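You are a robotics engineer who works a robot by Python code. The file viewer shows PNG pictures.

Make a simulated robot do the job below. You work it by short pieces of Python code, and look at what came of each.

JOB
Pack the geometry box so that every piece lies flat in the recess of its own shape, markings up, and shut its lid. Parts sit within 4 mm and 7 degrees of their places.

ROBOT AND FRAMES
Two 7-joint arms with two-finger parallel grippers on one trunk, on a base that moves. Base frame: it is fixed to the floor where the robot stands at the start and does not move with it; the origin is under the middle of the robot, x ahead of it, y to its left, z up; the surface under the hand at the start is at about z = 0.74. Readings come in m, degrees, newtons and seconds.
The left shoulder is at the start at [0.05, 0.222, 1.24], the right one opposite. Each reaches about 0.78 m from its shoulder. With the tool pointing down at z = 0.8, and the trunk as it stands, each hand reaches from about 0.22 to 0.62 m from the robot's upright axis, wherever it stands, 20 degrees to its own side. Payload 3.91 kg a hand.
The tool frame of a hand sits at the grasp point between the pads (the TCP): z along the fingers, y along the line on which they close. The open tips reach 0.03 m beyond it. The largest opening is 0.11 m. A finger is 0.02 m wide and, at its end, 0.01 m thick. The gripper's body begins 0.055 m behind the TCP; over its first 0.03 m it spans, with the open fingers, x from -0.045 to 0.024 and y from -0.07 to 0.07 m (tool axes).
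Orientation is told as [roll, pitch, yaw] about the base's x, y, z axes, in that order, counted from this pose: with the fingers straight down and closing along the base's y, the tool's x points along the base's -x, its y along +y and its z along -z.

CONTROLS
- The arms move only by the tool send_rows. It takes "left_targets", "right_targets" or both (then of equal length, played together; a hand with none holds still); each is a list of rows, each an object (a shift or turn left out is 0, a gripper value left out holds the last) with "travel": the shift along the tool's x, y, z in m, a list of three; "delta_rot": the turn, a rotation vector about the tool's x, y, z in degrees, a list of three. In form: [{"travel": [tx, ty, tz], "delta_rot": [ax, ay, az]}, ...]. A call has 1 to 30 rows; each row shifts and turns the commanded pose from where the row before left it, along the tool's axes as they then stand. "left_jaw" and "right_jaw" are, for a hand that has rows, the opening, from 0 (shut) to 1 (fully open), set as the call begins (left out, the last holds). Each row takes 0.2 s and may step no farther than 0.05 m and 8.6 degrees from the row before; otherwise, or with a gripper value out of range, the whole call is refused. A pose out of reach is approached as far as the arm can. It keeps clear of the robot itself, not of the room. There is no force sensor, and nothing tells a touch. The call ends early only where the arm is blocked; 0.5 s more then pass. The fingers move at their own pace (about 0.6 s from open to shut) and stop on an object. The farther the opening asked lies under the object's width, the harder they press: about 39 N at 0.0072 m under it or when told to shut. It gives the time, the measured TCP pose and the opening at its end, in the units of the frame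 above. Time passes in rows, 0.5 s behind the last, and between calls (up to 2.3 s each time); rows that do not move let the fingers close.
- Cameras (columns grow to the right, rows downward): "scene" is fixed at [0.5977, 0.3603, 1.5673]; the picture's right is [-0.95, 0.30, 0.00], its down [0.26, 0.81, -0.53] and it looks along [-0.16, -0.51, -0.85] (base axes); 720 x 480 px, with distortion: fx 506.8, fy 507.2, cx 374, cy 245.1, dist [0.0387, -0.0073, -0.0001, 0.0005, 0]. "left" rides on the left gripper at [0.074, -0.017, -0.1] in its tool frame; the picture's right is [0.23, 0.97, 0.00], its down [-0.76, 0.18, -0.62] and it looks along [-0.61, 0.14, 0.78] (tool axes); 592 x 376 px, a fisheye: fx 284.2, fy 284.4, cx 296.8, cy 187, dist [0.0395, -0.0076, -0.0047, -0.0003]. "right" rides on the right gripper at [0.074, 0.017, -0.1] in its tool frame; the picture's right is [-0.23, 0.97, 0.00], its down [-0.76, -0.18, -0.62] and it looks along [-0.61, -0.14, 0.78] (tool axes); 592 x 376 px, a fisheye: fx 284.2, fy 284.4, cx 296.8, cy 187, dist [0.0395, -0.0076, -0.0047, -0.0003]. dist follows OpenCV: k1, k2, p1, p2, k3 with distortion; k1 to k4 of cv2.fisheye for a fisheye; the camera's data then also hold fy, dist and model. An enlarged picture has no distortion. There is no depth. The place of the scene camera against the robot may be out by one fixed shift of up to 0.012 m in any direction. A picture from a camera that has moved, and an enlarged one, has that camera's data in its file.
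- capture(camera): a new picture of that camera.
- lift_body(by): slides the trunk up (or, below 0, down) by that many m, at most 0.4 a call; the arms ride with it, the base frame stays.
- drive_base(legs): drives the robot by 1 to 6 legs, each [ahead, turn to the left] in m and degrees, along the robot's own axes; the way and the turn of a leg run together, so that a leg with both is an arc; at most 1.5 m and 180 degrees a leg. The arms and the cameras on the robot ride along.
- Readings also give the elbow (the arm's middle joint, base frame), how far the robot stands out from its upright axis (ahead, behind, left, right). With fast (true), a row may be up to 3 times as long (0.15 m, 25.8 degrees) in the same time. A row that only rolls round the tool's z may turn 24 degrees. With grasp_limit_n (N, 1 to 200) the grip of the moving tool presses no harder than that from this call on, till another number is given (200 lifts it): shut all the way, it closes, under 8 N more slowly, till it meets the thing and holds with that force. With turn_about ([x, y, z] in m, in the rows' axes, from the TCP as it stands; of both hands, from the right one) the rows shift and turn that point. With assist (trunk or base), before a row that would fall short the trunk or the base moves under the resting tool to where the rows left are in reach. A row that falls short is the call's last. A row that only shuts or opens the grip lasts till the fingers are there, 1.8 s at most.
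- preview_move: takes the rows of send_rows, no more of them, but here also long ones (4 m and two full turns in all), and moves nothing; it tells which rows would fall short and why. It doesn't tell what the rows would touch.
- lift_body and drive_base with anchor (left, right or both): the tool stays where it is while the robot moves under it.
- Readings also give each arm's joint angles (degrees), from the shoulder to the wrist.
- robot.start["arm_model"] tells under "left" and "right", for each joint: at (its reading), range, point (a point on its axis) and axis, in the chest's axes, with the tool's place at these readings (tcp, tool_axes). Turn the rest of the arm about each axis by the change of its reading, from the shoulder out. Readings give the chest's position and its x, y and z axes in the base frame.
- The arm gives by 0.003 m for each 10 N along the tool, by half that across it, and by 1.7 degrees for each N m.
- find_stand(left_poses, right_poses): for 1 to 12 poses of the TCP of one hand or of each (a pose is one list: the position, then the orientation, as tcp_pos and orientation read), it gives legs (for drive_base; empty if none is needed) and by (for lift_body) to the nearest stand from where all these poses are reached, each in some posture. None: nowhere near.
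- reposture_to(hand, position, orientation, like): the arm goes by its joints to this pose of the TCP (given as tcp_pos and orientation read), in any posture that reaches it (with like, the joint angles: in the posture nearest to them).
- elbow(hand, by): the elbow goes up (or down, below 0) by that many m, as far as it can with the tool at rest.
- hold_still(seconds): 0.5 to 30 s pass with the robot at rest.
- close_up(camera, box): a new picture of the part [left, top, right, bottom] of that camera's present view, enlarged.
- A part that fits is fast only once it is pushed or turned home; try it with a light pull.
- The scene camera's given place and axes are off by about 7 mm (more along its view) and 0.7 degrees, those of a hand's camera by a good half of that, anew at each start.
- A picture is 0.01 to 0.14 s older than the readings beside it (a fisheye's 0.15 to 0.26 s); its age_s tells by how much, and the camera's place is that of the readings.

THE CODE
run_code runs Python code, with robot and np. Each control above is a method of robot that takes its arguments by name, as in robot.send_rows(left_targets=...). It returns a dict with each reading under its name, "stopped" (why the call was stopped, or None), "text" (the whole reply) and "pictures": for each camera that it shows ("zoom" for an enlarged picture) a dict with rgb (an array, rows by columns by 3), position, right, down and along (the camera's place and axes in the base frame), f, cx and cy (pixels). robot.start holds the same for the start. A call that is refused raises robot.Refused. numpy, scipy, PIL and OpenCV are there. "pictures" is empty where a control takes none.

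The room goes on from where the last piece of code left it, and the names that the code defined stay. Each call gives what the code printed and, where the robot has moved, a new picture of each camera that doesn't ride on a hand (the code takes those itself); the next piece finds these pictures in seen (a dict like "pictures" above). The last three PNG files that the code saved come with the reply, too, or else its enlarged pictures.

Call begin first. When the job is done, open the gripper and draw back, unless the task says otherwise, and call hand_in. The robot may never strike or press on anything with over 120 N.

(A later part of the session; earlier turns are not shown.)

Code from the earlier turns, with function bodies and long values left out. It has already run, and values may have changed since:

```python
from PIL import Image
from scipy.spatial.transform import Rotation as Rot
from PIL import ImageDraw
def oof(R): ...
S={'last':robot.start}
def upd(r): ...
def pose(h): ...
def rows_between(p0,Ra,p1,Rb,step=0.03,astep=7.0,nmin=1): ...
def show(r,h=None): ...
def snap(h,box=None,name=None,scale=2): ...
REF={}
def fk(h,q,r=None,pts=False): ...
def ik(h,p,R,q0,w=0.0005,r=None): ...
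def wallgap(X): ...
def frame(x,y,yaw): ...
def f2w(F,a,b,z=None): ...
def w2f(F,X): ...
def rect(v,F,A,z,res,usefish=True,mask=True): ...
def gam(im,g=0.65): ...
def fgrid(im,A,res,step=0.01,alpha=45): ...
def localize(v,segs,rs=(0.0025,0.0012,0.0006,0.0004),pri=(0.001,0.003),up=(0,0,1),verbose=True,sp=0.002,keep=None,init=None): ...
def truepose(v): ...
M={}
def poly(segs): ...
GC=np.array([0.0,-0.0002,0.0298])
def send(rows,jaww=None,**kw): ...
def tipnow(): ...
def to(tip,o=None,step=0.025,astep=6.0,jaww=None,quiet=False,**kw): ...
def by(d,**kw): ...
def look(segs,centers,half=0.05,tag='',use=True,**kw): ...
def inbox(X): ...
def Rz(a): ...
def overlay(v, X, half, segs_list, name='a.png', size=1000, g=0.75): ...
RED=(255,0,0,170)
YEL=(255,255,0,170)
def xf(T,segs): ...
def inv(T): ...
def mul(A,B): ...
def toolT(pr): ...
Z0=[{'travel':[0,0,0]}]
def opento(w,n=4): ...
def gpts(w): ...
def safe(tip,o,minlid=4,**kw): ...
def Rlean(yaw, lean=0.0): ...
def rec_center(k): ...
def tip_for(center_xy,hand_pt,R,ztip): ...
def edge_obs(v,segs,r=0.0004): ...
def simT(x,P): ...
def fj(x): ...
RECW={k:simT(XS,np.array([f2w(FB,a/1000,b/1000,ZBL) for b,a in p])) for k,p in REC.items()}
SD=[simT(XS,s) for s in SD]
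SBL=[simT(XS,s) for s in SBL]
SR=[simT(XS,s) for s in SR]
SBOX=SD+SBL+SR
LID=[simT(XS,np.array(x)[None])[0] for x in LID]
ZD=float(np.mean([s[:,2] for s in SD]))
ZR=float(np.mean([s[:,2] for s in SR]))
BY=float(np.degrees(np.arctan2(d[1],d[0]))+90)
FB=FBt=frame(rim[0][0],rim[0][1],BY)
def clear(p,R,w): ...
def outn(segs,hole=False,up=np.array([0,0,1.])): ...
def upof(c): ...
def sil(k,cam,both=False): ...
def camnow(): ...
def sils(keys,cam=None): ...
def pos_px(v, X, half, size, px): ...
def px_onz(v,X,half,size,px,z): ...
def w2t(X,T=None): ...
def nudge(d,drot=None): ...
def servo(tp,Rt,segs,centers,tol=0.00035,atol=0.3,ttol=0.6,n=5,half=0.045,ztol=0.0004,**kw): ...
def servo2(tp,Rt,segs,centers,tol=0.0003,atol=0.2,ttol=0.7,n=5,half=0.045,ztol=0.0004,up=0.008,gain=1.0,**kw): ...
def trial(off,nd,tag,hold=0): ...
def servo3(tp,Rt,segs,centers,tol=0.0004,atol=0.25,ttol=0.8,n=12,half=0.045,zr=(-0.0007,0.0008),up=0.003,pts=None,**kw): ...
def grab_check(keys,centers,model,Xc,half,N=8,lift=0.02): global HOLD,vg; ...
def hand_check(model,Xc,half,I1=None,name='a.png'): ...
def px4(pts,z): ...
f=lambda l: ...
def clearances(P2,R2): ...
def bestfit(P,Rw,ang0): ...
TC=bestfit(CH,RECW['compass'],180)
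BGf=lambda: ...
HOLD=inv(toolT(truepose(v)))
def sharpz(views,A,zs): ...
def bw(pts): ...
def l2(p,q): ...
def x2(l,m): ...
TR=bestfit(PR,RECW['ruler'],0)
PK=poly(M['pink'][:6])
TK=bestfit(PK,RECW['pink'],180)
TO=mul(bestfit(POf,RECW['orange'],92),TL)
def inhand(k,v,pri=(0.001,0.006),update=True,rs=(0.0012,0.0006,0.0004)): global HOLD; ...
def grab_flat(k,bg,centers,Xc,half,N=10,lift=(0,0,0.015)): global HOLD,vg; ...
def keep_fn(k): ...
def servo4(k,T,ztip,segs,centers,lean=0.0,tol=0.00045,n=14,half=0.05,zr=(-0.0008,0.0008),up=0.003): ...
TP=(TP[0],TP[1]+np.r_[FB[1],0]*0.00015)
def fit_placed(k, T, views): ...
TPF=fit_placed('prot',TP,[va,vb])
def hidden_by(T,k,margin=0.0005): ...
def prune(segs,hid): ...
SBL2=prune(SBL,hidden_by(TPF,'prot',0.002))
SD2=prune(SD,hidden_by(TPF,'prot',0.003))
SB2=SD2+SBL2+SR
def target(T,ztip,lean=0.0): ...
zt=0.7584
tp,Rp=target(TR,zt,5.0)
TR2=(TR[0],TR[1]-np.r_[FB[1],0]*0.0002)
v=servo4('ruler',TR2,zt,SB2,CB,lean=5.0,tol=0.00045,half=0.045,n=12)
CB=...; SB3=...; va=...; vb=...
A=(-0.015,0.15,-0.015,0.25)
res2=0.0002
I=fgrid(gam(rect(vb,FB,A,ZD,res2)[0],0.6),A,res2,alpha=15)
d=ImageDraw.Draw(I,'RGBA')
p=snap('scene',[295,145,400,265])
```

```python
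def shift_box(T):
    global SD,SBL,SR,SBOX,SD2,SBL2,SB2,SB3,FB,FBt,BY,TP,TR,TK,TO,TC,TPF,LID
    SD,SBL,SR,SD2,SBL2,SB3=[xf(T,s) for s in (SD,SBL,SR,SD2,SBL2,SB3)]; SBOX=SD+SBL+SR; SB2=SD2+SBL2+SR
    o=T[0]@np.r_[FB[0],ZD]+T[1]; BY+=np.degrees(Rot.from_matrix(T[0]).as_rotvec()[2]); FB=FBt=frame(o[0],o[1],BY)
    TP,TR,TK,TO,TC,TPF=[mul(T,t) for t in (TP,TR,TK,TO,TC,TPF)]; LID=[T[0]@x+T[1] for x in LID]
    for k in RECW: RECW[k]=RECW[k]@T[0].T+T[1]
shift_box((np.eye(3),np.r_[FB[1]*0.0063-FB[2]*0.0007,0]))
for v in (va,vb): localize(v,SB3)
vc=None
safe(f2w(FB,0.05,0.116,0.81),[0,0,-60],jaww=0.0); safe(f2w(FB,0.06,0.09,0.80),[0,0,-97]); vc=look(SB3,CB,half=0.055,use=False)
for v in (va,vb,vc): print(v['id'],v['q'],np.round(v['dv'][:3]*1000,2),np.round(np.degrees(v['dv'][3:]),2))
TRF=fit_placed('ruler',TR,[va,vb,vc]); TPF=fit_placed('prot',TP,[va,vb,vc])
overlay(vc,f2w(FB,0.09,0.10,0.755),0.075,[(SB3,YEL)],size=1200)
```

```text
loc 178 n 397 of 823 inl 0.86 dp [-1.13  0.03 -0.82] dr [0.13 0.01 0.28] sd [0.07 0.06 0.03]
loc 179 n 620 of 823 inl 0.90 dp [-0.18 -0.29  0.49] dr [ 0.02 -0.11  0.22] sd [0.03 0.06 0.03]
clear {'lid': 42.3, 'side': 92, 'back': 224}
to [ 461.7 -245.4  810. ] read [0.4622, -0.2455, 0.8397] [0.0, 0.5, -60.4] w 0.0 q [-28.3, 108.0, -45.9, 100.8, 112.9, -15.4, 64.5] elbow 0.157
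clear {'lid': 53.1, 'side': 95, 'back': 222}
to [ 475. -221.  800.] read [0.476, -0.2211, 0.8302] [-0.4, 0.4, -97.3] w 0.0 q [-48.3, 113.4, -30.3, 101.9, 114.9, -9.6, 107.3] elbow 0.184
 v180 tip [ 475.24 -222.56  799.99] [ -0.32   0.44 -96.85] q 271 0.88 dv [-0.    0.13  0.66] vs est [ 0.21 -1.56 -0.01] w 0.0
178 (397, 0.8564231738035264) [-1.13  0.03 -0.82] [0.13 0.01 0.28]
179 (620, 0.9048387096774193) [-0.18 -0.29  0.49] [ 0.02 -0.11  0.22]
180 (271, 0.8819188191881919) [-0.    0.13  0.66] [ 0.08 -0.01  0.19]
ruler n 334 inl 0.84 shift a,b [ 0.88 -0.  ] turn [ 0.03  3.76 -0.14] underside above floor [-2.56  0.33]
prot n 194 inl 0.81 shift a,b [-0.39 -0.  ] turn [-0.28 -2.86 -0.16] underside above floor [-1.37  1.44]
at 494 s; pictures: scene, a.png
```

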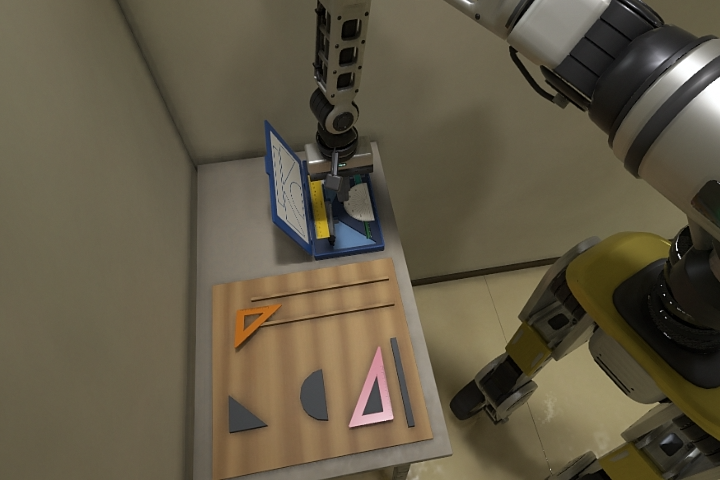

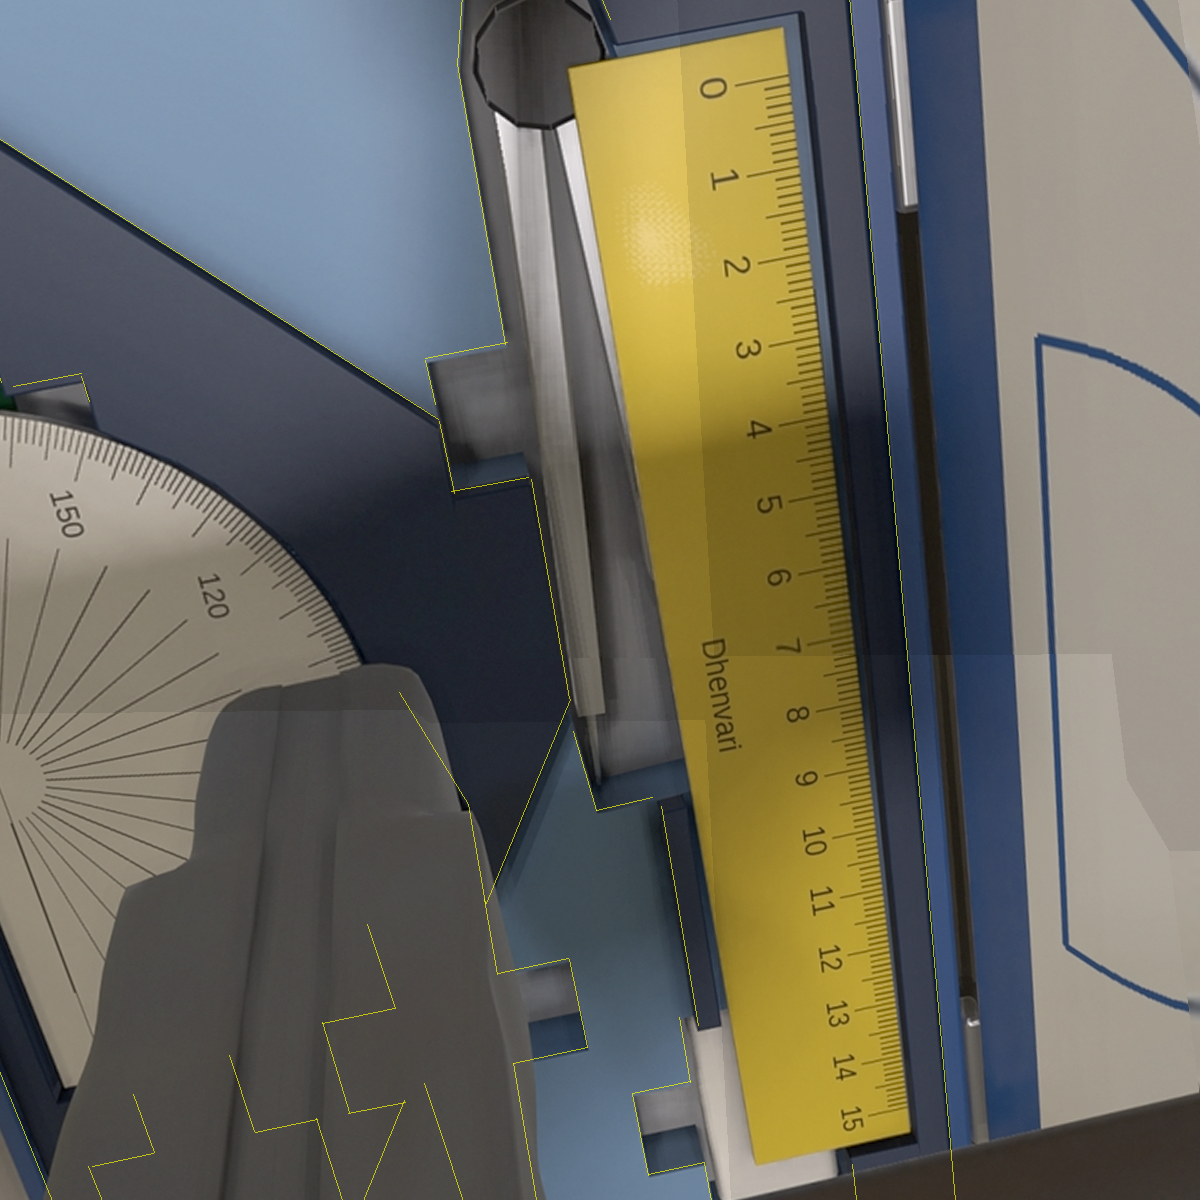

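```python
bc=f2w(FB,0.064,0.116,ZD); Rr=Rz(-0.23); shift_box((Rr,bc-Rr@bc+[0.0004,0,0]))
for v in (va,vb,vc): localize(v,SB3)
S['est']=truepose(vc)
zs=np.arange(0.7535,0.7605,0.0001)
def heights(views,D):
    for n,(b,a) in D.items():
        A=(a/1000-0.004,a/1000+0.004,b/1000-0.006,b/1000+0.006)
        try: print(n,sharpz(views,A,zs))
        except Exception as e: print(n,'not seen')
HR=dict(r1=(51,113),r5=(91,113),r10=(141,113),r14=(181,113),rtext=(116,103),rticks=(116,117.4),p150=(75,29),p90=(107.7,48),p30=(140,29),pcen=(107.7,17))
heights([va,vb,vc],HR)
safe([0.48,-0.10,0.83],[0,0,-50]); safe([0.54,0.04,0.84],[0,0,0])
def reset_elbow(like):
    p,R=S['est']; q,e=ik('right',p,R,like); print(np.round(q),e,fk('right',q,pts=True)[2][3])
    r=upd(robot.reposture_to(hand='right',position=[float(x) for x in p],orientation=[float(x) for x in oof(R)],like=[float(x) for x in q])); show(r,'right')
    upd(robot.hold_still(seconds=0.5)); S['est']=pose('right')
reset_elbow([35,62,-64,114,58,-76,65])
```

```text
loc 178 n 397 of 823 inl 0.86 dp [-0.75  0.   -0.82] dr [0.14 0.01 0.05] sd [0.07 0.06 0.03]
loc 179 n 620 of 823 inl 0.91 dp [ 0.23 -0.22  0.49] dr [ 0.03 -0.11 -0.01] sd [0.03 0.06 0.03]
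loc 180 n 271 of 823 inl 0.89 dp [0.49 0.14 0.66] dr [ 0.08 -0.02 -0.04] sd [0.11 0.08 0.04]
r1 (756.0, 3, 0.84)
r5 (755.9, 3, 0.87)
r10 (755.9, 3, 0.87)
r14 (755.1, 2, 0.96)
rtext (755.9, 3, 0.88)
rticks (755.9, 3, 0.85)
p150 (755.7, 2, 0.84)
p90 (755.2, 2, 0.97)
p30 (755.1, 2, 0.95)
pcen (756.4, 2, 0.74)
clear {'lid': 54.2, 'side': 135, 'back': 221}
to [ 480. -100.  830.] read [0.4789, -0.0984, 0.8603] [-0.4, -0.2, -50.2] w 0.0 q [-63.6, 147.3, -23.1, 122.2, 143.8, 12.2, 62.0] elbow 0.335
clear {'lid': 77.8, 'side': 239, 'back': 205}
!! off by 0.1269 41.8 clock: 496.9
left_tcp_pos: [0.4175, 0.5566, 1.001]
left_orientation: [-0.2, 0.2, 145.3]
left_grip_width: 0.1102
left_joint angles: [59.6, 65.6, -66.7, 127.6, -102.6, 93.4, 9.5]
left_elbow: [0.1947, 0.7412, 1.1746]
right_tcp_pos: [0.4905, -0.0763, 0.8605]
right_orientation: [0.3, 0.2, -41.8]
right_grip_width: 0.0
right_joint angles: [-62.8, 147.7, -18.8, 122.3, 160.5, 10.2, 39.3]
right_elbow: [0.5229, -0.0718, 1.337]
right hand out of reach, approached as far as the arm can: row 2 (row 2: joint 2, 5 at its end (1 is at the shoulder); short by 0.01 m and 3.0 degrees)
right joints allow a turn about the tool's z of: [130.0, -210.0]
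trunk travel left (down, up): [-0.484, -0.002]
robot x, y, heading: [0.1528, 0.2295, 14.9]
stands out: [0.426, 0.293, 0.552, 0.452]
chest position: [0.1537, 0.2279, 1.2404]
chest axes: [[0.9663, 0.2575, 0.0], [-0.2575, 0.9663, 0.0001], [0.0, -0.0001, 1.0]]
Traceback (most recent call last):
  File "code87", line 13, in <module>
    safe([0.48,-0.10,0.83],[0,0,-50]); safe([0.54,0.04,0.84],[0,0,0])
                                       ~~~~^^^^^^^^^^^^^^^^^^^^^^^^^^
  File "code46", line 28, in safe
    return to(tip,o,**kw)
  File "code41", line 37, in to
    r=send(rows_between(p0,Ra,np.array(tip,float)-Rb@GC,Rb,step,astep),jaww,**kw)
  File "code41", line 32, in send
    print('!! off by',round(e,4),round(ea,1),r['text']); S['est']=(pm,Rm_); raise RuntimeError('move fell short')
                                                                            ^^^^^^^^^^^^^^^^^^^^^^^^^^^^^^^^^^^^^
RuntimeError: move fell short
at 497 s; pictures: scene
```

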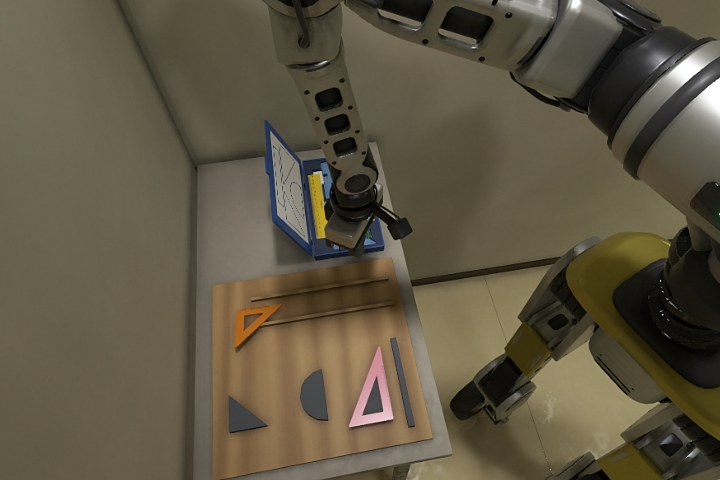

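```python
def swivel_plan(like,n=8):
    p,R=pose('right'); qa=np.array(S['last']['right_joint angles']); qb,e=ik('right',p,R,like); print('goal',np.round(qb),e)
    out=[]; q0=qa
    for t in np.linspace(0,1,n+1)[1:]:
        q,e=ik('right',p,R,qa+(qb-qa)*t); dev=[]
        for u in (0.25,0.5,0.75):
            pp,RR,P=fk('right',q0+(q-q0)*u,pts=True); dev.append((np.linalg.norm(pp-p)*1000,np.degrees(Rot.from_matrix(RR.T@R).magnitude())))
        print(np.round(q),round(e,3),'stray',np.round(np.max(dev,0),1),'elbow',P[3],wallgap(P[3])); out.append(q); q0=q
    return out
steps=swivel_plan([15,88,-60,121,60,-55,100])
```

```text
goal [ 15.  90. -60. 123.  63. -54.  98.] 6.786290940184119e-06
[-62. 145. -19. 122. 162.   9.  35.] 0.425 stray [1.8 0.8] elbow [ 0.5189 -0.0839  1.3374] (0.328, 0.264)
[-62. 145. -19. 122. 162.   9.  35.] 0.425 stray [1.6 1.1] elbow [ 0.5175 -0.0872  1.3375] (0.325, 0.265)
[-49. 109.  -6. 123.  64. -37. 110.] 0.0 stray [54.3 16.8] elbow [ 0.4431 -0.1989  1.3076] (0.204, 0.324)
[-49. 106.  -5. 123.  64. -39. 109.] 0.0 stray [0. 0.] elbow [ 0.4073 -0.2295  1.2815] (0.169, 0.355)
[ -7.  90. -37. 123.  63. -54.  98.] 0.0 stray [19.3  2.7] elbow [ 0.3554 -0.2561  1.2466] (0.136, 0.403)
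[  1.  90. -45. 123.  63. -54.  98.] 0.0 stray [0. 0.] elbow [ 0.3498 -0.2578  1.227 ] (0.134, 0.409)
[  8.  90. -52. 123.  63. -54.  98.] 0.0 stray [0. 0.] elbow [ 0.3497 -0.2578  1.2269] (0.134, 0.409)
[ 15.  90. -60. 123.  63. -54.  98.] 0.0 stray [0. 0.] elbow [ 0.3497 -0.2578  1.2268] (0.134, 0.409)
at 497 s; pictures: none, as the robot has not moved
```

```python
p,R=pose('right'); qa=np.array(S['last']['right_joint angles'])
p2=p+[-0.01,0.0,0.02]
cands=[]
for like in ([-60,130,-12,124,110,-15,75],[-49,109,-6,124,64,-37,110],[-30,95,-18,124,63,-50,100],[15,90,-60,124,63,-54,98]):
    q,e=ik('right',p2,R,like); cands.append(q); print(np.round(q),round(e,3))
q0=qa
for q in cands:
    o=[]
    for u in np.linspace(0,1,9):
        pp,RR,P=fk('right',q0+(q-q0)*u,pts=True); o.append((np.linalg.norm(pp-p2)*1000,clear(pp,RR,0)['lid'],(pp+RR@GC)[2]*1000,wallgap(P[3])[0]*1000))
    o=np.array(o); print('stray',o[:,0].max().round(),'lid',o[:,1].min(),'tip z',o[:,2].min().round(),'elbow',o[:,3].min()); q0=q
```

```text
[-41. 114. -16. 127.  64. -33. 114.] 0.0
[-40. 113. -16. 127.  64. -34. 113.] 0.0
[-26. 101. -22. 127.  65. -45. 104.] 0.0
[ 16.  94. -59. 127.  64. -53.  99.] 0.0
stray 38.0 lid 91.4 tip z 830.0 elbow 186.0
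stray 0.0 lid 107.1 tip z 851.0 elbow 180.0
stray 4.0 lid 105.5 tip z 851.0 elbow 147.0
stray 8.0 lid 104.0 tip z 851.0 elbow 131.0
at 497 s; pictures: none, as the robot has not moved
```

```python
for q in (cands[0],cands[2],cands[3]):
    r=upd(robot.reposture_to(hand='right',position=[float(x) for x in p2],orientation=[float(x) for x in oof(R)],like=[float(x) for x in q])); show(r,'right'); print(r['right_elbow'])
upd(robot.hold_still(seconds=0.5)); S['est']=pose('right')
safe([0.54,0.04,0.84],[0,0,0])
reset_elbow([38,62,-68,114,58,-76,65])
```

```text
right [0.4807, -0.0753, 0.8831] [0.4, 0.1, -42.1] w 0.0 q [-38.9, 112.3, -16.2, 126.8, 64.7, -34.5, 112.1]
[0.4076, -0.2205, 1.3163]
right [0.4804, -0.0754, 0.8811] [0.5, 0.2, -41.9] w 0.0 q [-23.1, 100.3, -24.6, 126.8, 65.2, -46.2, 103.4]
[0.3673, -0.2469, 1.276]
right [0.4805, -0.0753, 0.8806] [0.1, 0.0, -41.8] w 0.0 q [13.9, 94.1, -57.5, 126.6, 63.9, -53.4, 99.6]
[0.3427, -0.2564, 1.2483]
clear {'lid': 103.7, 'side': 263, 'back': 205}
to [540.  40. 840.] read [0.5389, 0.0394, 0.8714] [0.1, -0.2, -0.2] w 0.0 q [26.8, 64.5, -54.9, 118.4, 57.5, -80.0, 63.7] elbow 0.195
Traceback (most recent call last):
  File "code90", line 6, in <module>
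    reset_elbow([38,62,-68,114,58,-76,65])
    ^^^^^^^^^^^
NameError: name 'reset_elbow' is not defined
at 506 s; pictures: scene
```

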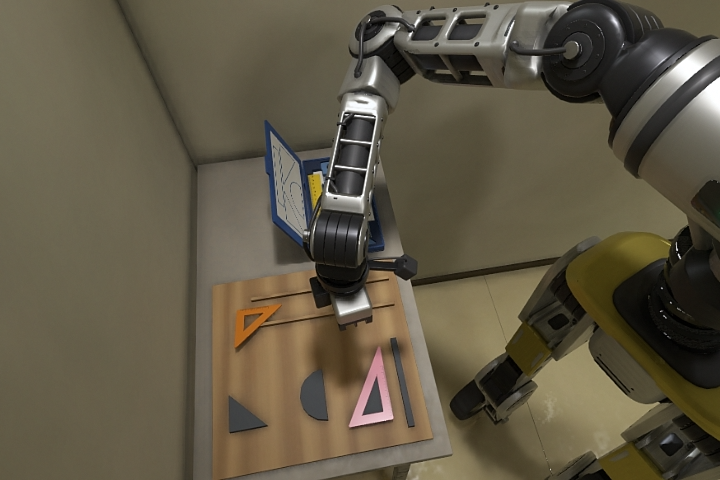

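```python
def reset_elbow(like):
    p,R=S['est']; q,e=ik('right',p,R,like); print(np.round(q),e,fk('right',q,pts=True)[2][3])
    r=upd(robot.reposture_to(hand='right',position=[float(x) for x in p],orientation=[float(x) for x in oof(R)],like=[float(x) for x in q])); show(r,'right')
    upd(robot.hold_still(seconds=0.5)); S['est']=pose('right')
reset_elbow([42,62,-72,114,58,-76,65])
KH=poly(M['pink'][6:]); print(KH*1000)
so_,si_=M['pink'][3],M['pink'][7]; e=(so_[1]-so_[0]); e/=np.linalg.norm(e); kyaw=np.degrees(np.arctan2(e[1],e[0])); n=np.array([e[1],-e[0],0])
wbar=(si_.mean(0)-so_.mean(0))@n; print('yaw',kyaw,'bar',wbar*1000,np.degrees(np.arctan2(*(si_[1]-si_[0])[[1,0]])))
g=KH[2]-e*0.017-n*wbar/2; g[2]=0.7537; print(g,inbox(TK[0]@g+TK[1]))
safe([0.52,0.12,0.81],[0,0,kyaw],jaww=0.0185,grasp_limit_n=60); to([g[0],g[1],0.78],[0,0,kyaw])
CC=[[0.52,0.095,0.755],[0.54,0.155,0.755]]
v=look(sils(['pink']),CC,half=0.045)
to([g[0],g[1],0.760],[0,0,kyaw],step=0.006); send(Z0*3); v=look(sils(['pink']),CC,half=0.045)
overlay(v,g+[0.01,-0.02,0],0.065,[(M['pink'],RED)])
```

```text
[ 41.  67. -72. 118.  60. -75.  67.] 6.709131132491737e-06 [ 0.4159 -0.206   1.1455]
right [0.5405, 0.039, 0.8692] [0.1, -0.2, 0.2] w 0.0 q [37.3, 66.6, -67.7, 118.0, 59.7, -75.6, 66.0]
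[[557.8541 164.9954 755.7   ]
 [516.7021 111.4112 755.7   ]
 [524.4895 169.452  755.7   ]]
yaw 82.35289602155935 bar 13.900961387650614 82.358209043333
[0.5153 0.1535 0.7537] [194.3  84.9 753.7]
clear {'lid': 129.4, 'side': 396, 'back': 198}
to [520. 120. 810.] read [0.5206, 0.1208, 0.8425] [0.2, 0.3, 82.4] w 0.0182 q [46.0, 52.0, -81.9, 115.0, 54.2, -77.8, -2.3] elbow 0.254
to [515.3 153.5 780. ] read [0.515, 0.1543, 0.8102] [0.2, 0.3, 82.2] w 0.0182 q [44.0, 44.1, -83.4, 108.4, 50.4, -76.8, -0.1] elbow 0.289
 v181 tip [514.79 152.1  780.99] [ 0.16  0.18 82.28] q 176 0.99 dv [ 0.3  0.7 -0.2] vs est [-0.55 -1.42  0.99] w 0.0182
to [515.3 153.5 760. ] read [0.5139, 0.1549, 0.792] [0.2, -0.4, 82.7] w 0.0182 q [43.4, 43.0, -85.3, 105.3, 49.2, -73.4, -0.8] elbow 0.294
 v182 tip [514.77 154.38 761.69] [ 0.07 -0.2  82.73] q 174 0.99 dv [ 0.09 -1.08 -0.35] vs est [-0.57  0.85  1.69] w 0.0182
at 515 s; pictures: scene, a.png
```

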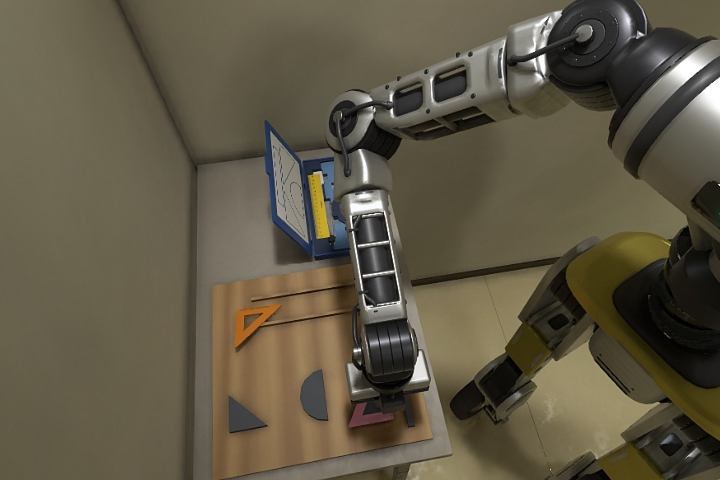

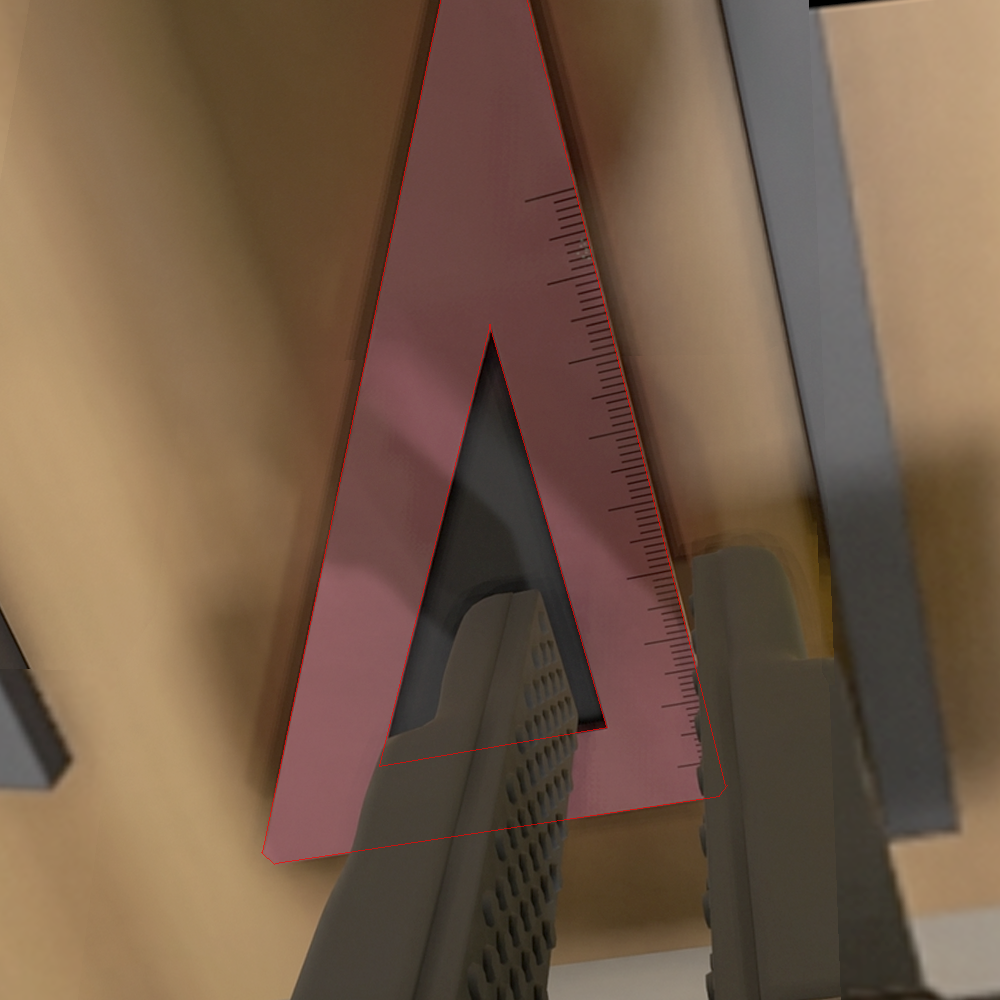

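```python
to([g[0],g[1],0.7575],[0,0,kyaw],step=0.003,quiet=True); send(Z0*2); v=look(sils(['pink']),CC,half=0.045)
for i in range(4):
    to([g[0],g[1],0.7534],[0,0,kyaw],step=0.002,quiet=True); send(Z0*3); v=look(sils(['pink']),CC,half=0.045)
    if tipnow()[0][2]<0.7541: break
t=tipnow()[0]; print('lateral',(t-g)@n*1000)
if abs((t-g)@n)<0.0016 and t[2]<0.7543:
    v=grab_flat('pink',None,CC,g+[0.01,-0.025,0],0.07)
    print('top in tool',w2t(np.r_[g[:2],0.7557])*1000)
```

```text
v183 tip [514.99 154.39 756.55] [ 0.12  0.27 82.21] q 171 0.99 dv [ 1.56 -0.67 -0.56] vs est [-0.35  0.86 -0.95] w 0.0182
 v184 tip [515.82 153.95 755.71] [-0.6  -0.24 82.19] q 169 0.99 dv [-0.67 -1.47  0.49] vs est [0.48 0.42 2.31] w 0.0181
 v185 tip [515.78 153.96 755.74] [-0.39  0.1  82.19] q 170 0.99 dv [-0.01  0.02 -0.55] vs est [0.44 0.44 2.34] w 0.0182
 v186 tip [515.8  153.88 755.65] [ 0.11 -0.14 82.55] q 169 0.99 dv [-1.09 -0.85 -0.42] vs est [0.46 0.35 2.25] w 0.018
 v187 tip [515.84 153.88 755.55] [-0.03 -0.22 82.55] q 169 0.99 dv [ 0.46 -0.01  0.58] vs est [0.5  0.35 2.15] w 0.018
lateral 0.44813611429366895
at 524 s; pictures: scene, 1357_zoom.png, 1362_zoom.png, 1363_zoom.png
```

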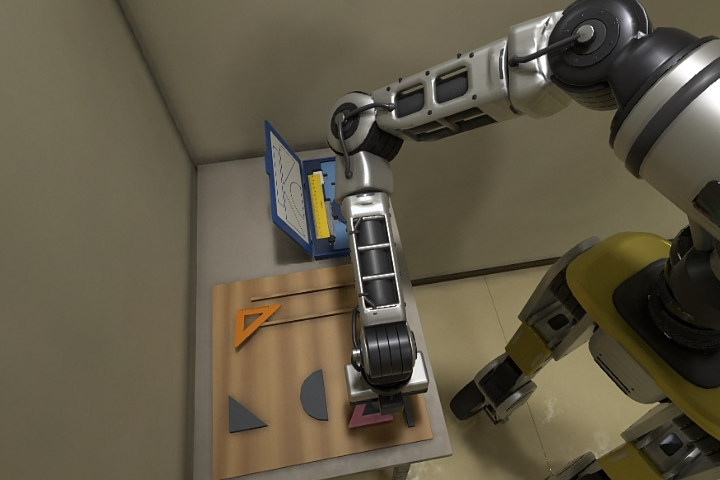

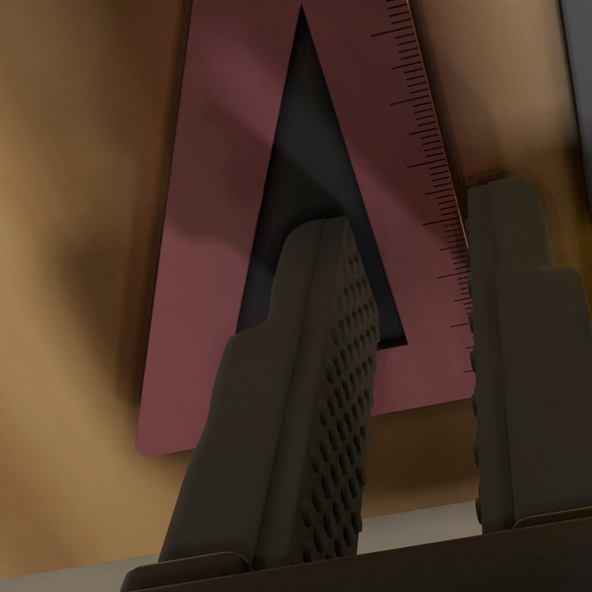

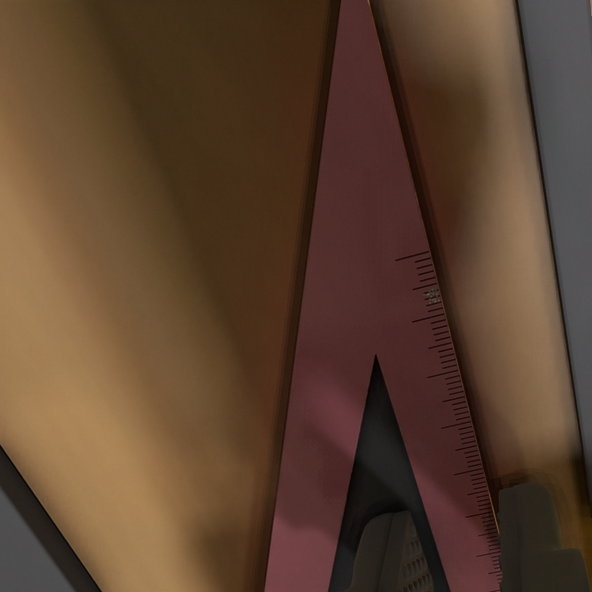

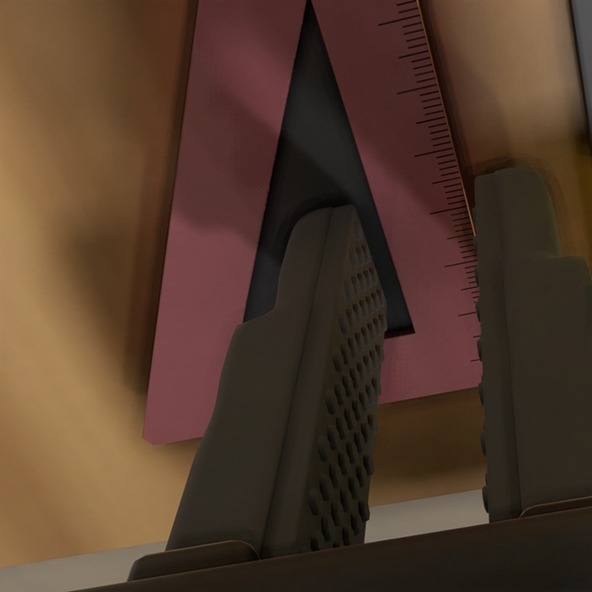

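```python
pe,Re=S['est']; send(rows_between(pe,Re,pe+[0,0,0.03],Re,0.008)[:0]+[{'travel':[0,0,-0.008]}]*4) if False else None
r=upd(robot.send_rows(right_targets=[{'travel':[0,0,-0.008]}]*4)); S['est']=pose('right'); show(r,'right')
v=look(sils(['pink']),CC,half=0.045)
hy=M['pink'][1]; e=hy[0]-hy[1]; e/=np.linalg.norm(e); kyaw=np.degrees(np.arctan2(e[1],e[0])); n=np.array([-e[1],e[0],0])
dd=(PK-hy[0])@n; j=int(np.argmax(dd)); wk=dd[j]; print('yaw',kyaw,'width',wk*1000,dd*1000)
g=PK[j]-n*wk/2-e*0.002; g[2]=0.7527; print(g,inbox(TK[0]@g+TK[1]))
to([g[0],g[1],0.785],[0,0,kyaw],jaww=0.068,grasp_limit_n=60)
CC=[[0.52,0.10,0.755],[0.54,0.155,0.755]]
v=look(sils(['pink']),CC,half=0.045)
to([g[0],g[1],0.761],[0,0,kyaw],step=0.006); send(Z0*2); v=look(sils(['pink']),CC,half=0.045)
to([g[0],g[1],0.7527],[0,0,kyaw],step=0.003); send(Z0*3); v=look(sils(['pink']),CC,half=0.045)
overlay(v,g+[-0.005,-0.025,0],0.07,[(M['pink'],RED)])
```

```text
right [0.5154, 0.1529, 0.8089] [0.7, 0.0, 82.4] w 0.018 q [44.4, 44.3, -84.1, 107.9, 51.2, -75.8, -0.8]
 v188 tip [514.93 152.44 778.48] [ 0.71  0.06 82.53] q 177 0.98 dv [ 0.78  0.28 -0.08] vs est [-0.31 -0.48 -0.62] w 0.018
yaw 52.46352521474889 width 61.581832208326645 [ 2.2679  0.     -0.      2.7905 61.5818 61.0616]
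[0.5356 0.1635 0.7527] [206.9  66.2 752.7]
to [535.6 163.5 785. ] read [0.5353, 0.1642, 0.8139] [-0.2, -0.1, 52.1] w 0.0678 q [41.7, 41.3, -77.1, 104.7, 50.2, -79.8, 25.7] elbow 0.297
 v189 tip [535.86 164.14 784.56] [-0.19 -0.09 52.23] q 212 0.99 dv [ 1.41 -0.1  -0.49] vs est [ 0.26  0.62 -0.44] w 0.0678
to [535.6 163.5 761. ] read [0.5352, 0.1633, 0.792] [0.3, 0.2, 52.8] w 0.0678 q [41.2, 40.1, -79.5, 100.6, 49.7, -75.9, 24.2] elbow 0.302
 v190 tip [536.24 164.08 761.03] [ 0.15  0.13 52.67] q 226 0.99 dv [ 1.43  0.38 -0.61] vs est [0.64 0.56 0.03] w 0.0678
to [535.6 163.5 752.7] read [0.5345, 0.1629, 0.7826] [0.1, 0.2, 52.6] w 0.0678 q [40.5, 39.6, -79.8, 99.2, 48.9, -74.8, 24.0] elbow 0.302
 v191 tip [535.33 163.03 752.39] [ 0.18  0.15 52.65] q 229 1.00 dv [1.02 1.71 0.73] vs est [-0.27 -0.49 -0.31] w 0.0678
at 532 s; pictures: scene, a.png
```

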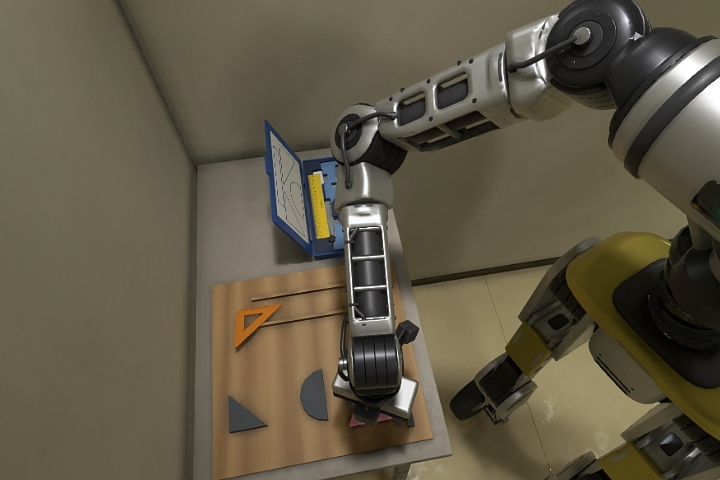

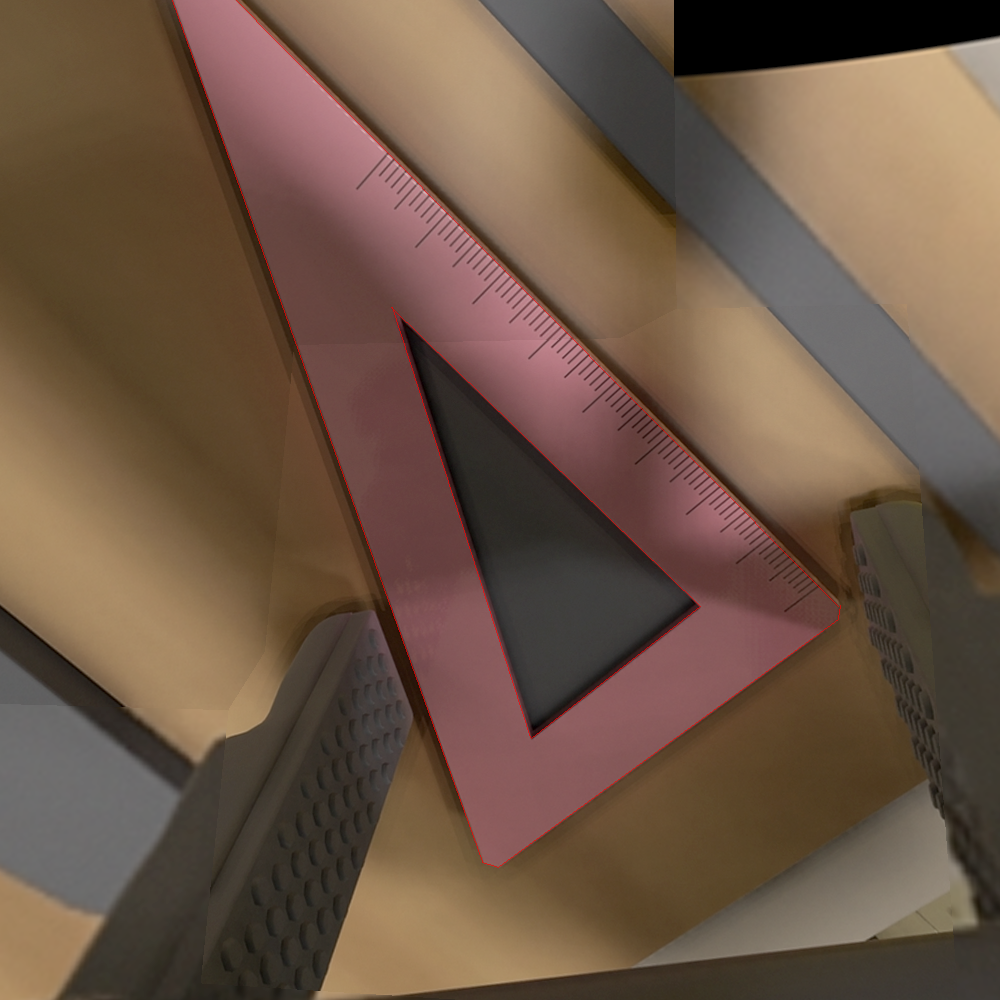

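```python
v=grab_flat('pink',None,CC,g+[-0.005,-0.025,0],0.075,N=12)
print('top in tool',w2t(np.r_[g[:2],0.7557])*1000)
```

```text
grip 0.0608
in hand: q 292 1.00 shift mean [-0.12 -0.24  0.18] max [0.36 1.15 0.29] turn [ 0.06  0.14 -0.63] normal [ 0.     0.004 -1.   ]
to [535.3 163.  767.4] read [0.5338, 0.1623, 0.7983] [0.1, 0.1, 52.3] w 0.0608 q [41.3, 40.8, -78.9, 102.1, 49.7, -76.8, 25.2] elbow 0.299
in hand: q 291 1.00 shift mean [-0.03  0.05  0.01] max [0.04 0.08 0.04] turn [-0.05  0.01 -0.03] normal [ 0.     0.003 -1.   ]
w 0.0608
top in tool [-0.5829 -0.0954 26.7223]
at 536 s; pictures: scene, a.png
```

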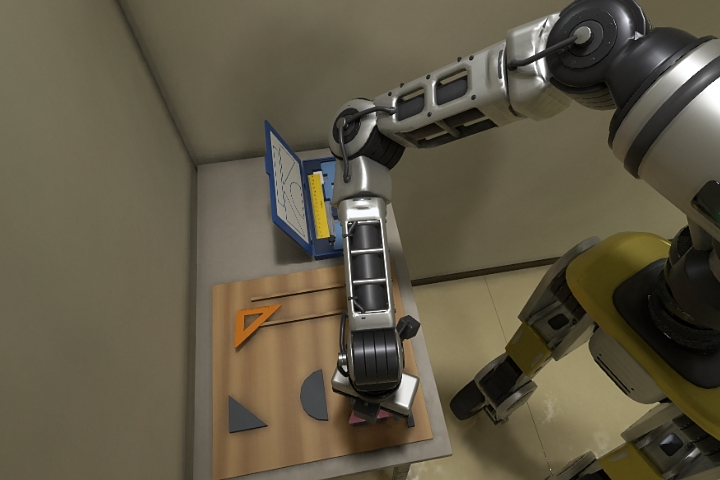

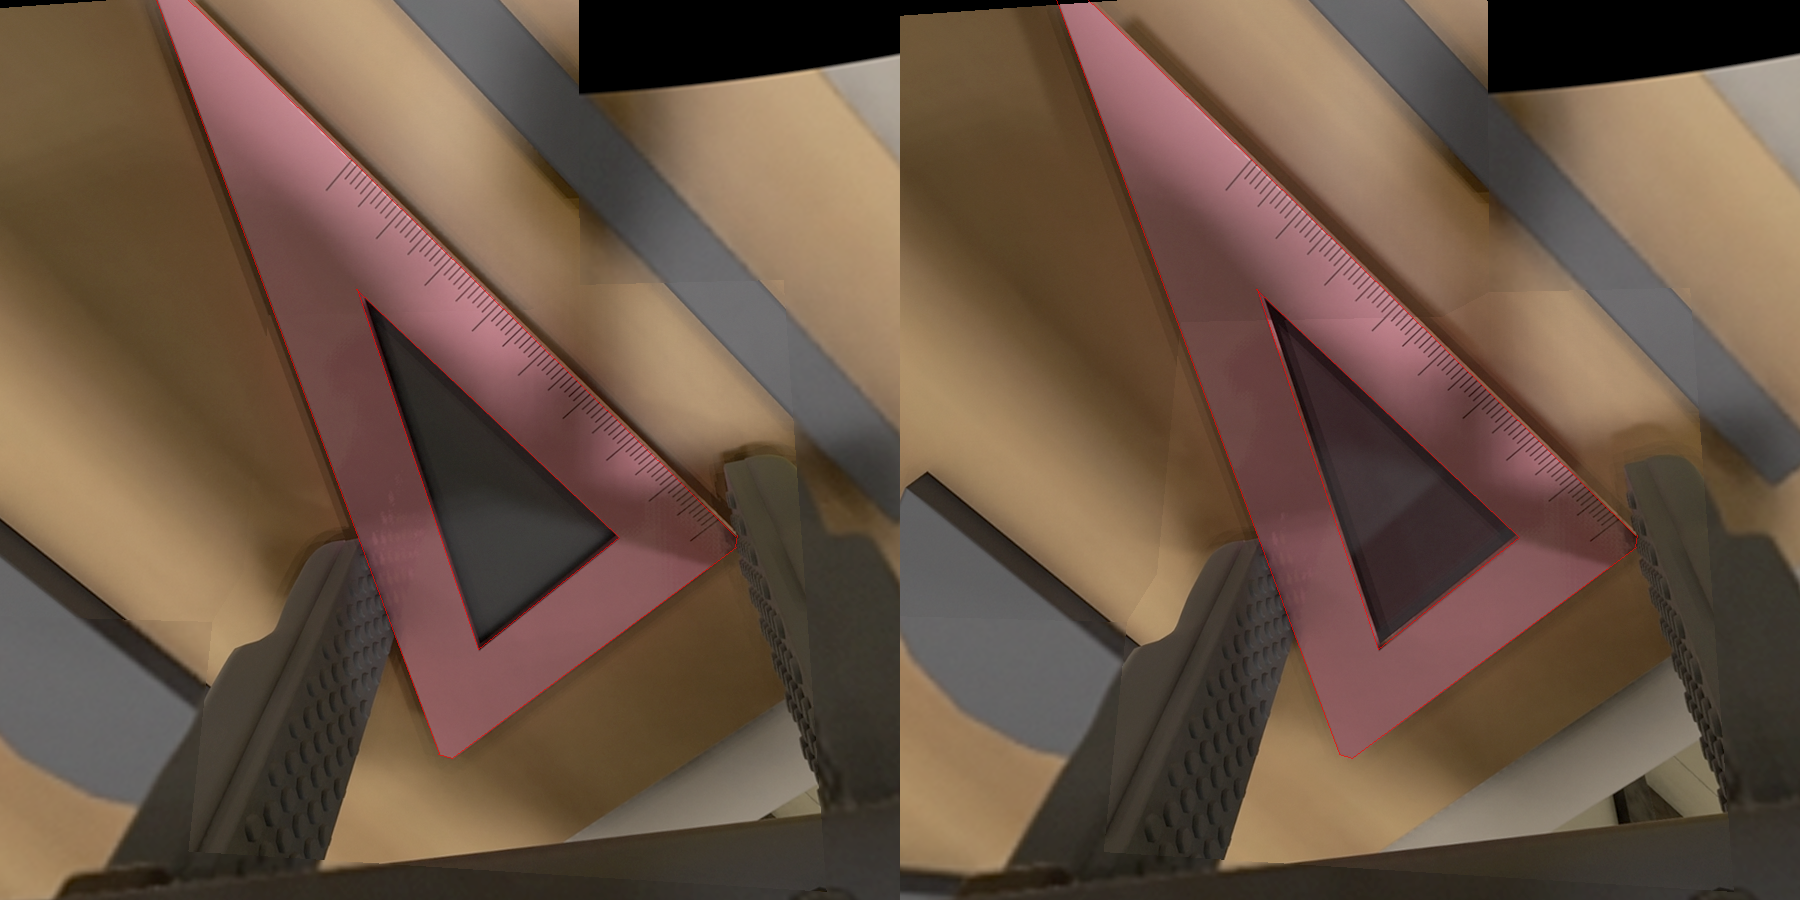

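```python
def gpts(w):
    P=[]
    for x in (-0.010,0.010):
        for s in (1,-1):
            for z,th in ((0.03,0.010),(0.0,0.016),(-0.03,0.018),(-0.055,0.018)): P.append([x,s*(w/2+th),z])
    for z in np.linspace(-0.055,-0.135,9):
        for x in (-0.027,0.027):
            for y in np.linspace(-0.06,0.06,5): P.append([x,y,z])
        for y in (-0.025,0.025): P.append([-0.05,y,z])
    for x in (0.06,0.10):
        for y in (-0.003,0.04):
            for z in (-0.085,-0.135): P.append([x,y,z])
    for a in np.radians(np.arange(0,360,30)): P.append([0.055*np.cos(a),0.055*np.sin(a),-0.15])
    return np.array(P)
zt=ZR+0.0011; tp,Rp=target(TK,zt); print(inbox(tp),oof(Rp),clear(tp-Rp@GC,Rp,0.066))
safe([0.53,0.10,0.81],[0,0,30]); safe([0.51,-0.01,0.81],[0,0,-30]); safe([0.47,-0.13,0.81],[0,0,-70]); safe(f2w(FB,0.055,0.16,0.805),[0,0,-115]); safe(tp+[0,0,0.03],Rp)
safe(tp+[0,0,0.010],Rp,step=0.008)
CB=[f2w(FB,0.075,0.15,0.758),f2w(FB,0.065,0.195,0.758),f2w(FB,0.025,0.17,0.755),f2w(FB,0.115,0.17,0.757)]
v=look(SB3,CB,half=0.045,keep=keep_fn('pink'))
overlay(v,tp-np.r_[FB[2]*0.03,0],0.08,[(SB3,YEL),(xf(mul(toolT(truepose(v)),HOLD),M['pink']),RED)])
```

```text
[206.3  66.4 759.7] [   0.1996    0.0042 -128.3268] {'lid': 24.6, 'side': 21, 'back': 198}
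clear {'lid': 191.1, 'side': 455, 'back': 214}
to [530. 100. 810.] read [0.5291, 0.0979, 0.8404] [-0.1, -0.4, 29.9] w 0.0608 q [37.7, 54.9, -71.7, 114.9, 52.6, -78.8, 44.0] elbow 0.233
clear {'lid': 109.4, 'side': 341, 'back': 219}
to [510. -10. 810.] read [0.5084, -0.0095, 0.842] [0.2, -0.4, -30.2] w 0.0608 q [22.6, 74.5, -61.9, 119.8, 55.5, -66.2, 93.6] elbow 0.159
clear {'lid': 65.9, 'side': 227, 'back': 227}
!! off by 0.0051 0.5 clock: 541.8
left_tcp_pos: [0.4171, 0.5564, 1.0009]
left_orientation: [-0.2, 0.2, 145.3]
left_grip_width: 0.1102
left_joint angles: [59.5, 65.6, -66.8, 127.6, -102.8, 93.2, 9.4]
left_elbow: [0.1958, 0.7473, 1.1768]
right_tcp_pos: [0.4653, -0.13, 0.8413]
right_orientation: [0.2, -0.1, -70.4]
right_grip_width: 0.0608
right_joint angles: [11.6, 95.9, -66.4, 118.2, 62.7, -40.1, 122.3]
right_elbow: [0.3422, -0.2593, 1.2543]
right joints allow a turn about the tool's z of: [50.0, -290.0]
trunk travel left (down, up): [-0.484, -0.002]
robot x, y, heading: [0.1528, 0.2295, 14.9]
stands out: [0.426, 0.293, 0.552, 0.58]
chest position: [0.1529, 0.2302, 1.2412]
chest axes: [[0.9663, 0.2576, 0.0], [-0.2576, 0.9663, 0.0], [0.0, 0.0, 1.0]]
Traceback (most recent call last):
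  File "code95", line 17, in <module>
    safe([0.53,0.10,0.81],[0,0,30]); safe([0.51,-0.01,0.81],[0,0,-30]); safe([0.47,-0.13,0.81],[0,0,-70]); safe(f2w(FB,0.055,0.16,0.805),[0,0,-115]); safe(tp+[0,0,0.03],Rp)
                                                                        ~~~~^^^^^^^^^^^^^^^^^^^^^^^^^^^^^
  File "code46", line 28, in safe
    return to(tip,o,**kw)
  File "code41", line 37, in to
    r=send(rows_between(p0,Ra,np.array(tip,float)-Rb@GC,Rb,step,astep),jaww,**kw)
  File "code41", line 32, in send
    print('!! off by',round(e,4),round(ea,1),r['text']); S['est']=(pm,Rm_); raise RuntimeError('move fell short')
                                                                            ^^^^^^^^^^^^^^^^^^^^^^^^^^^^^^^^^^^^^
RuntimeError: move fell short
at 542 s; pictures: scene
```

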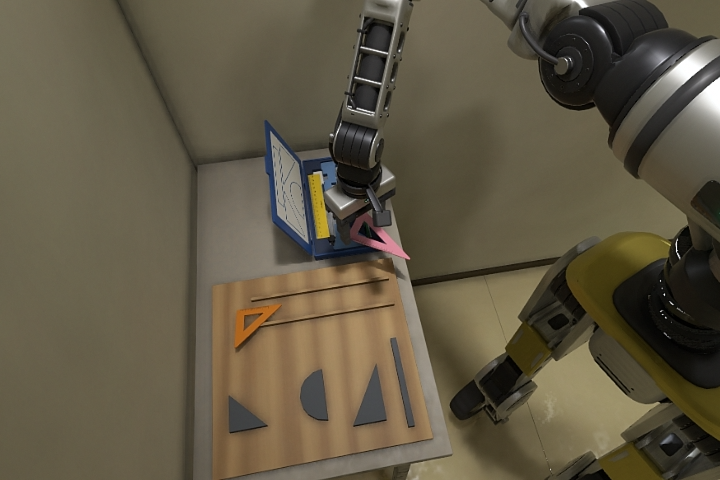

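```python
upd(robot.hold_still(seconds=0.5)); S['est']=pose('right'); print(S['est'][0])
safe(f2w(FB,0.055,0.16,0.805),[0,0,-115]); safe(tp+[0,0,0.03]-np.r_[FB[2]*0.003,0],Rp)
CB=[f2w(FB,0.075,0.15,0.758),f2w(FB,0.065,0.195,0.758),f2w(FB,0.025,0.17,0.755),f2w(FB,0.115,0.17,0.757)]
v=look(SB3,CB,half=0.045,keep=keep_fn('pink'))
safe(tp+[0,0,0.010],Rp,step=0.008)
v=look(SB3,CB,half=0.045,keep=keep_fn('pink'))
overlay(v,tp-np.r_[FB[2]*0.03,0],0.08,[(SB3,YEL),(xf(mul(toolT(truepose(v)),HOLD),M['pink']),RED)])
```

```text
[ 0.4654 -0.13    0.8413]
clear {'lid': 50.7, 'side': 68, 'back': 226}
to [ 461.  -289.7  805. ] read [0.4614, -0.2875, 0.8347] [0.1, 0.1, -114.8] w 0.0608 q [11.3, 101.0, -76.8, 92.4, 110.2, -25.8, 110.3] elbow 0.129
clear {'lid': 35.3, 'side': 24, 'back': 198}
to [ 466.3 -334.1  789.7] read [0.4686, -0.3337, 0.8175] [0.1, -0.2, -128.2] w 0.0608 q [13.2, 95.8, -79.5, 78.5, 124.2, -29.2, 106.3] elbow 0.131
 v194 tip [ 468.82 -334.15  789.56] [   0.14   -0.24 -128.12] q 110 0.81 dv [1.35 0.86 0.07] vs est [ 2.53 -0.02 -0.13] w 0.0608
clear {'lid': 28.2, 'side': 21, 'back': 195}
to [ 465.9 -337.1  769.7] read [0.4648, -0.3372, 0.7993] [0.3, 0.3, -128.5] w 0.0608 q [12.8, 92.7, -81.0, 74.9, 128.2, -27.6, 102.2] elbow 0.13
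 v195 tip [ 465.71 -337.64  768.66] [  -0.17    0.27 -128.48] q 158 0.84 dv [0.09 0.21 0.75] vs est [-0.17 -0.55 -1.03] w 0.0608
at 548 s; pictures: scene, a.png
```

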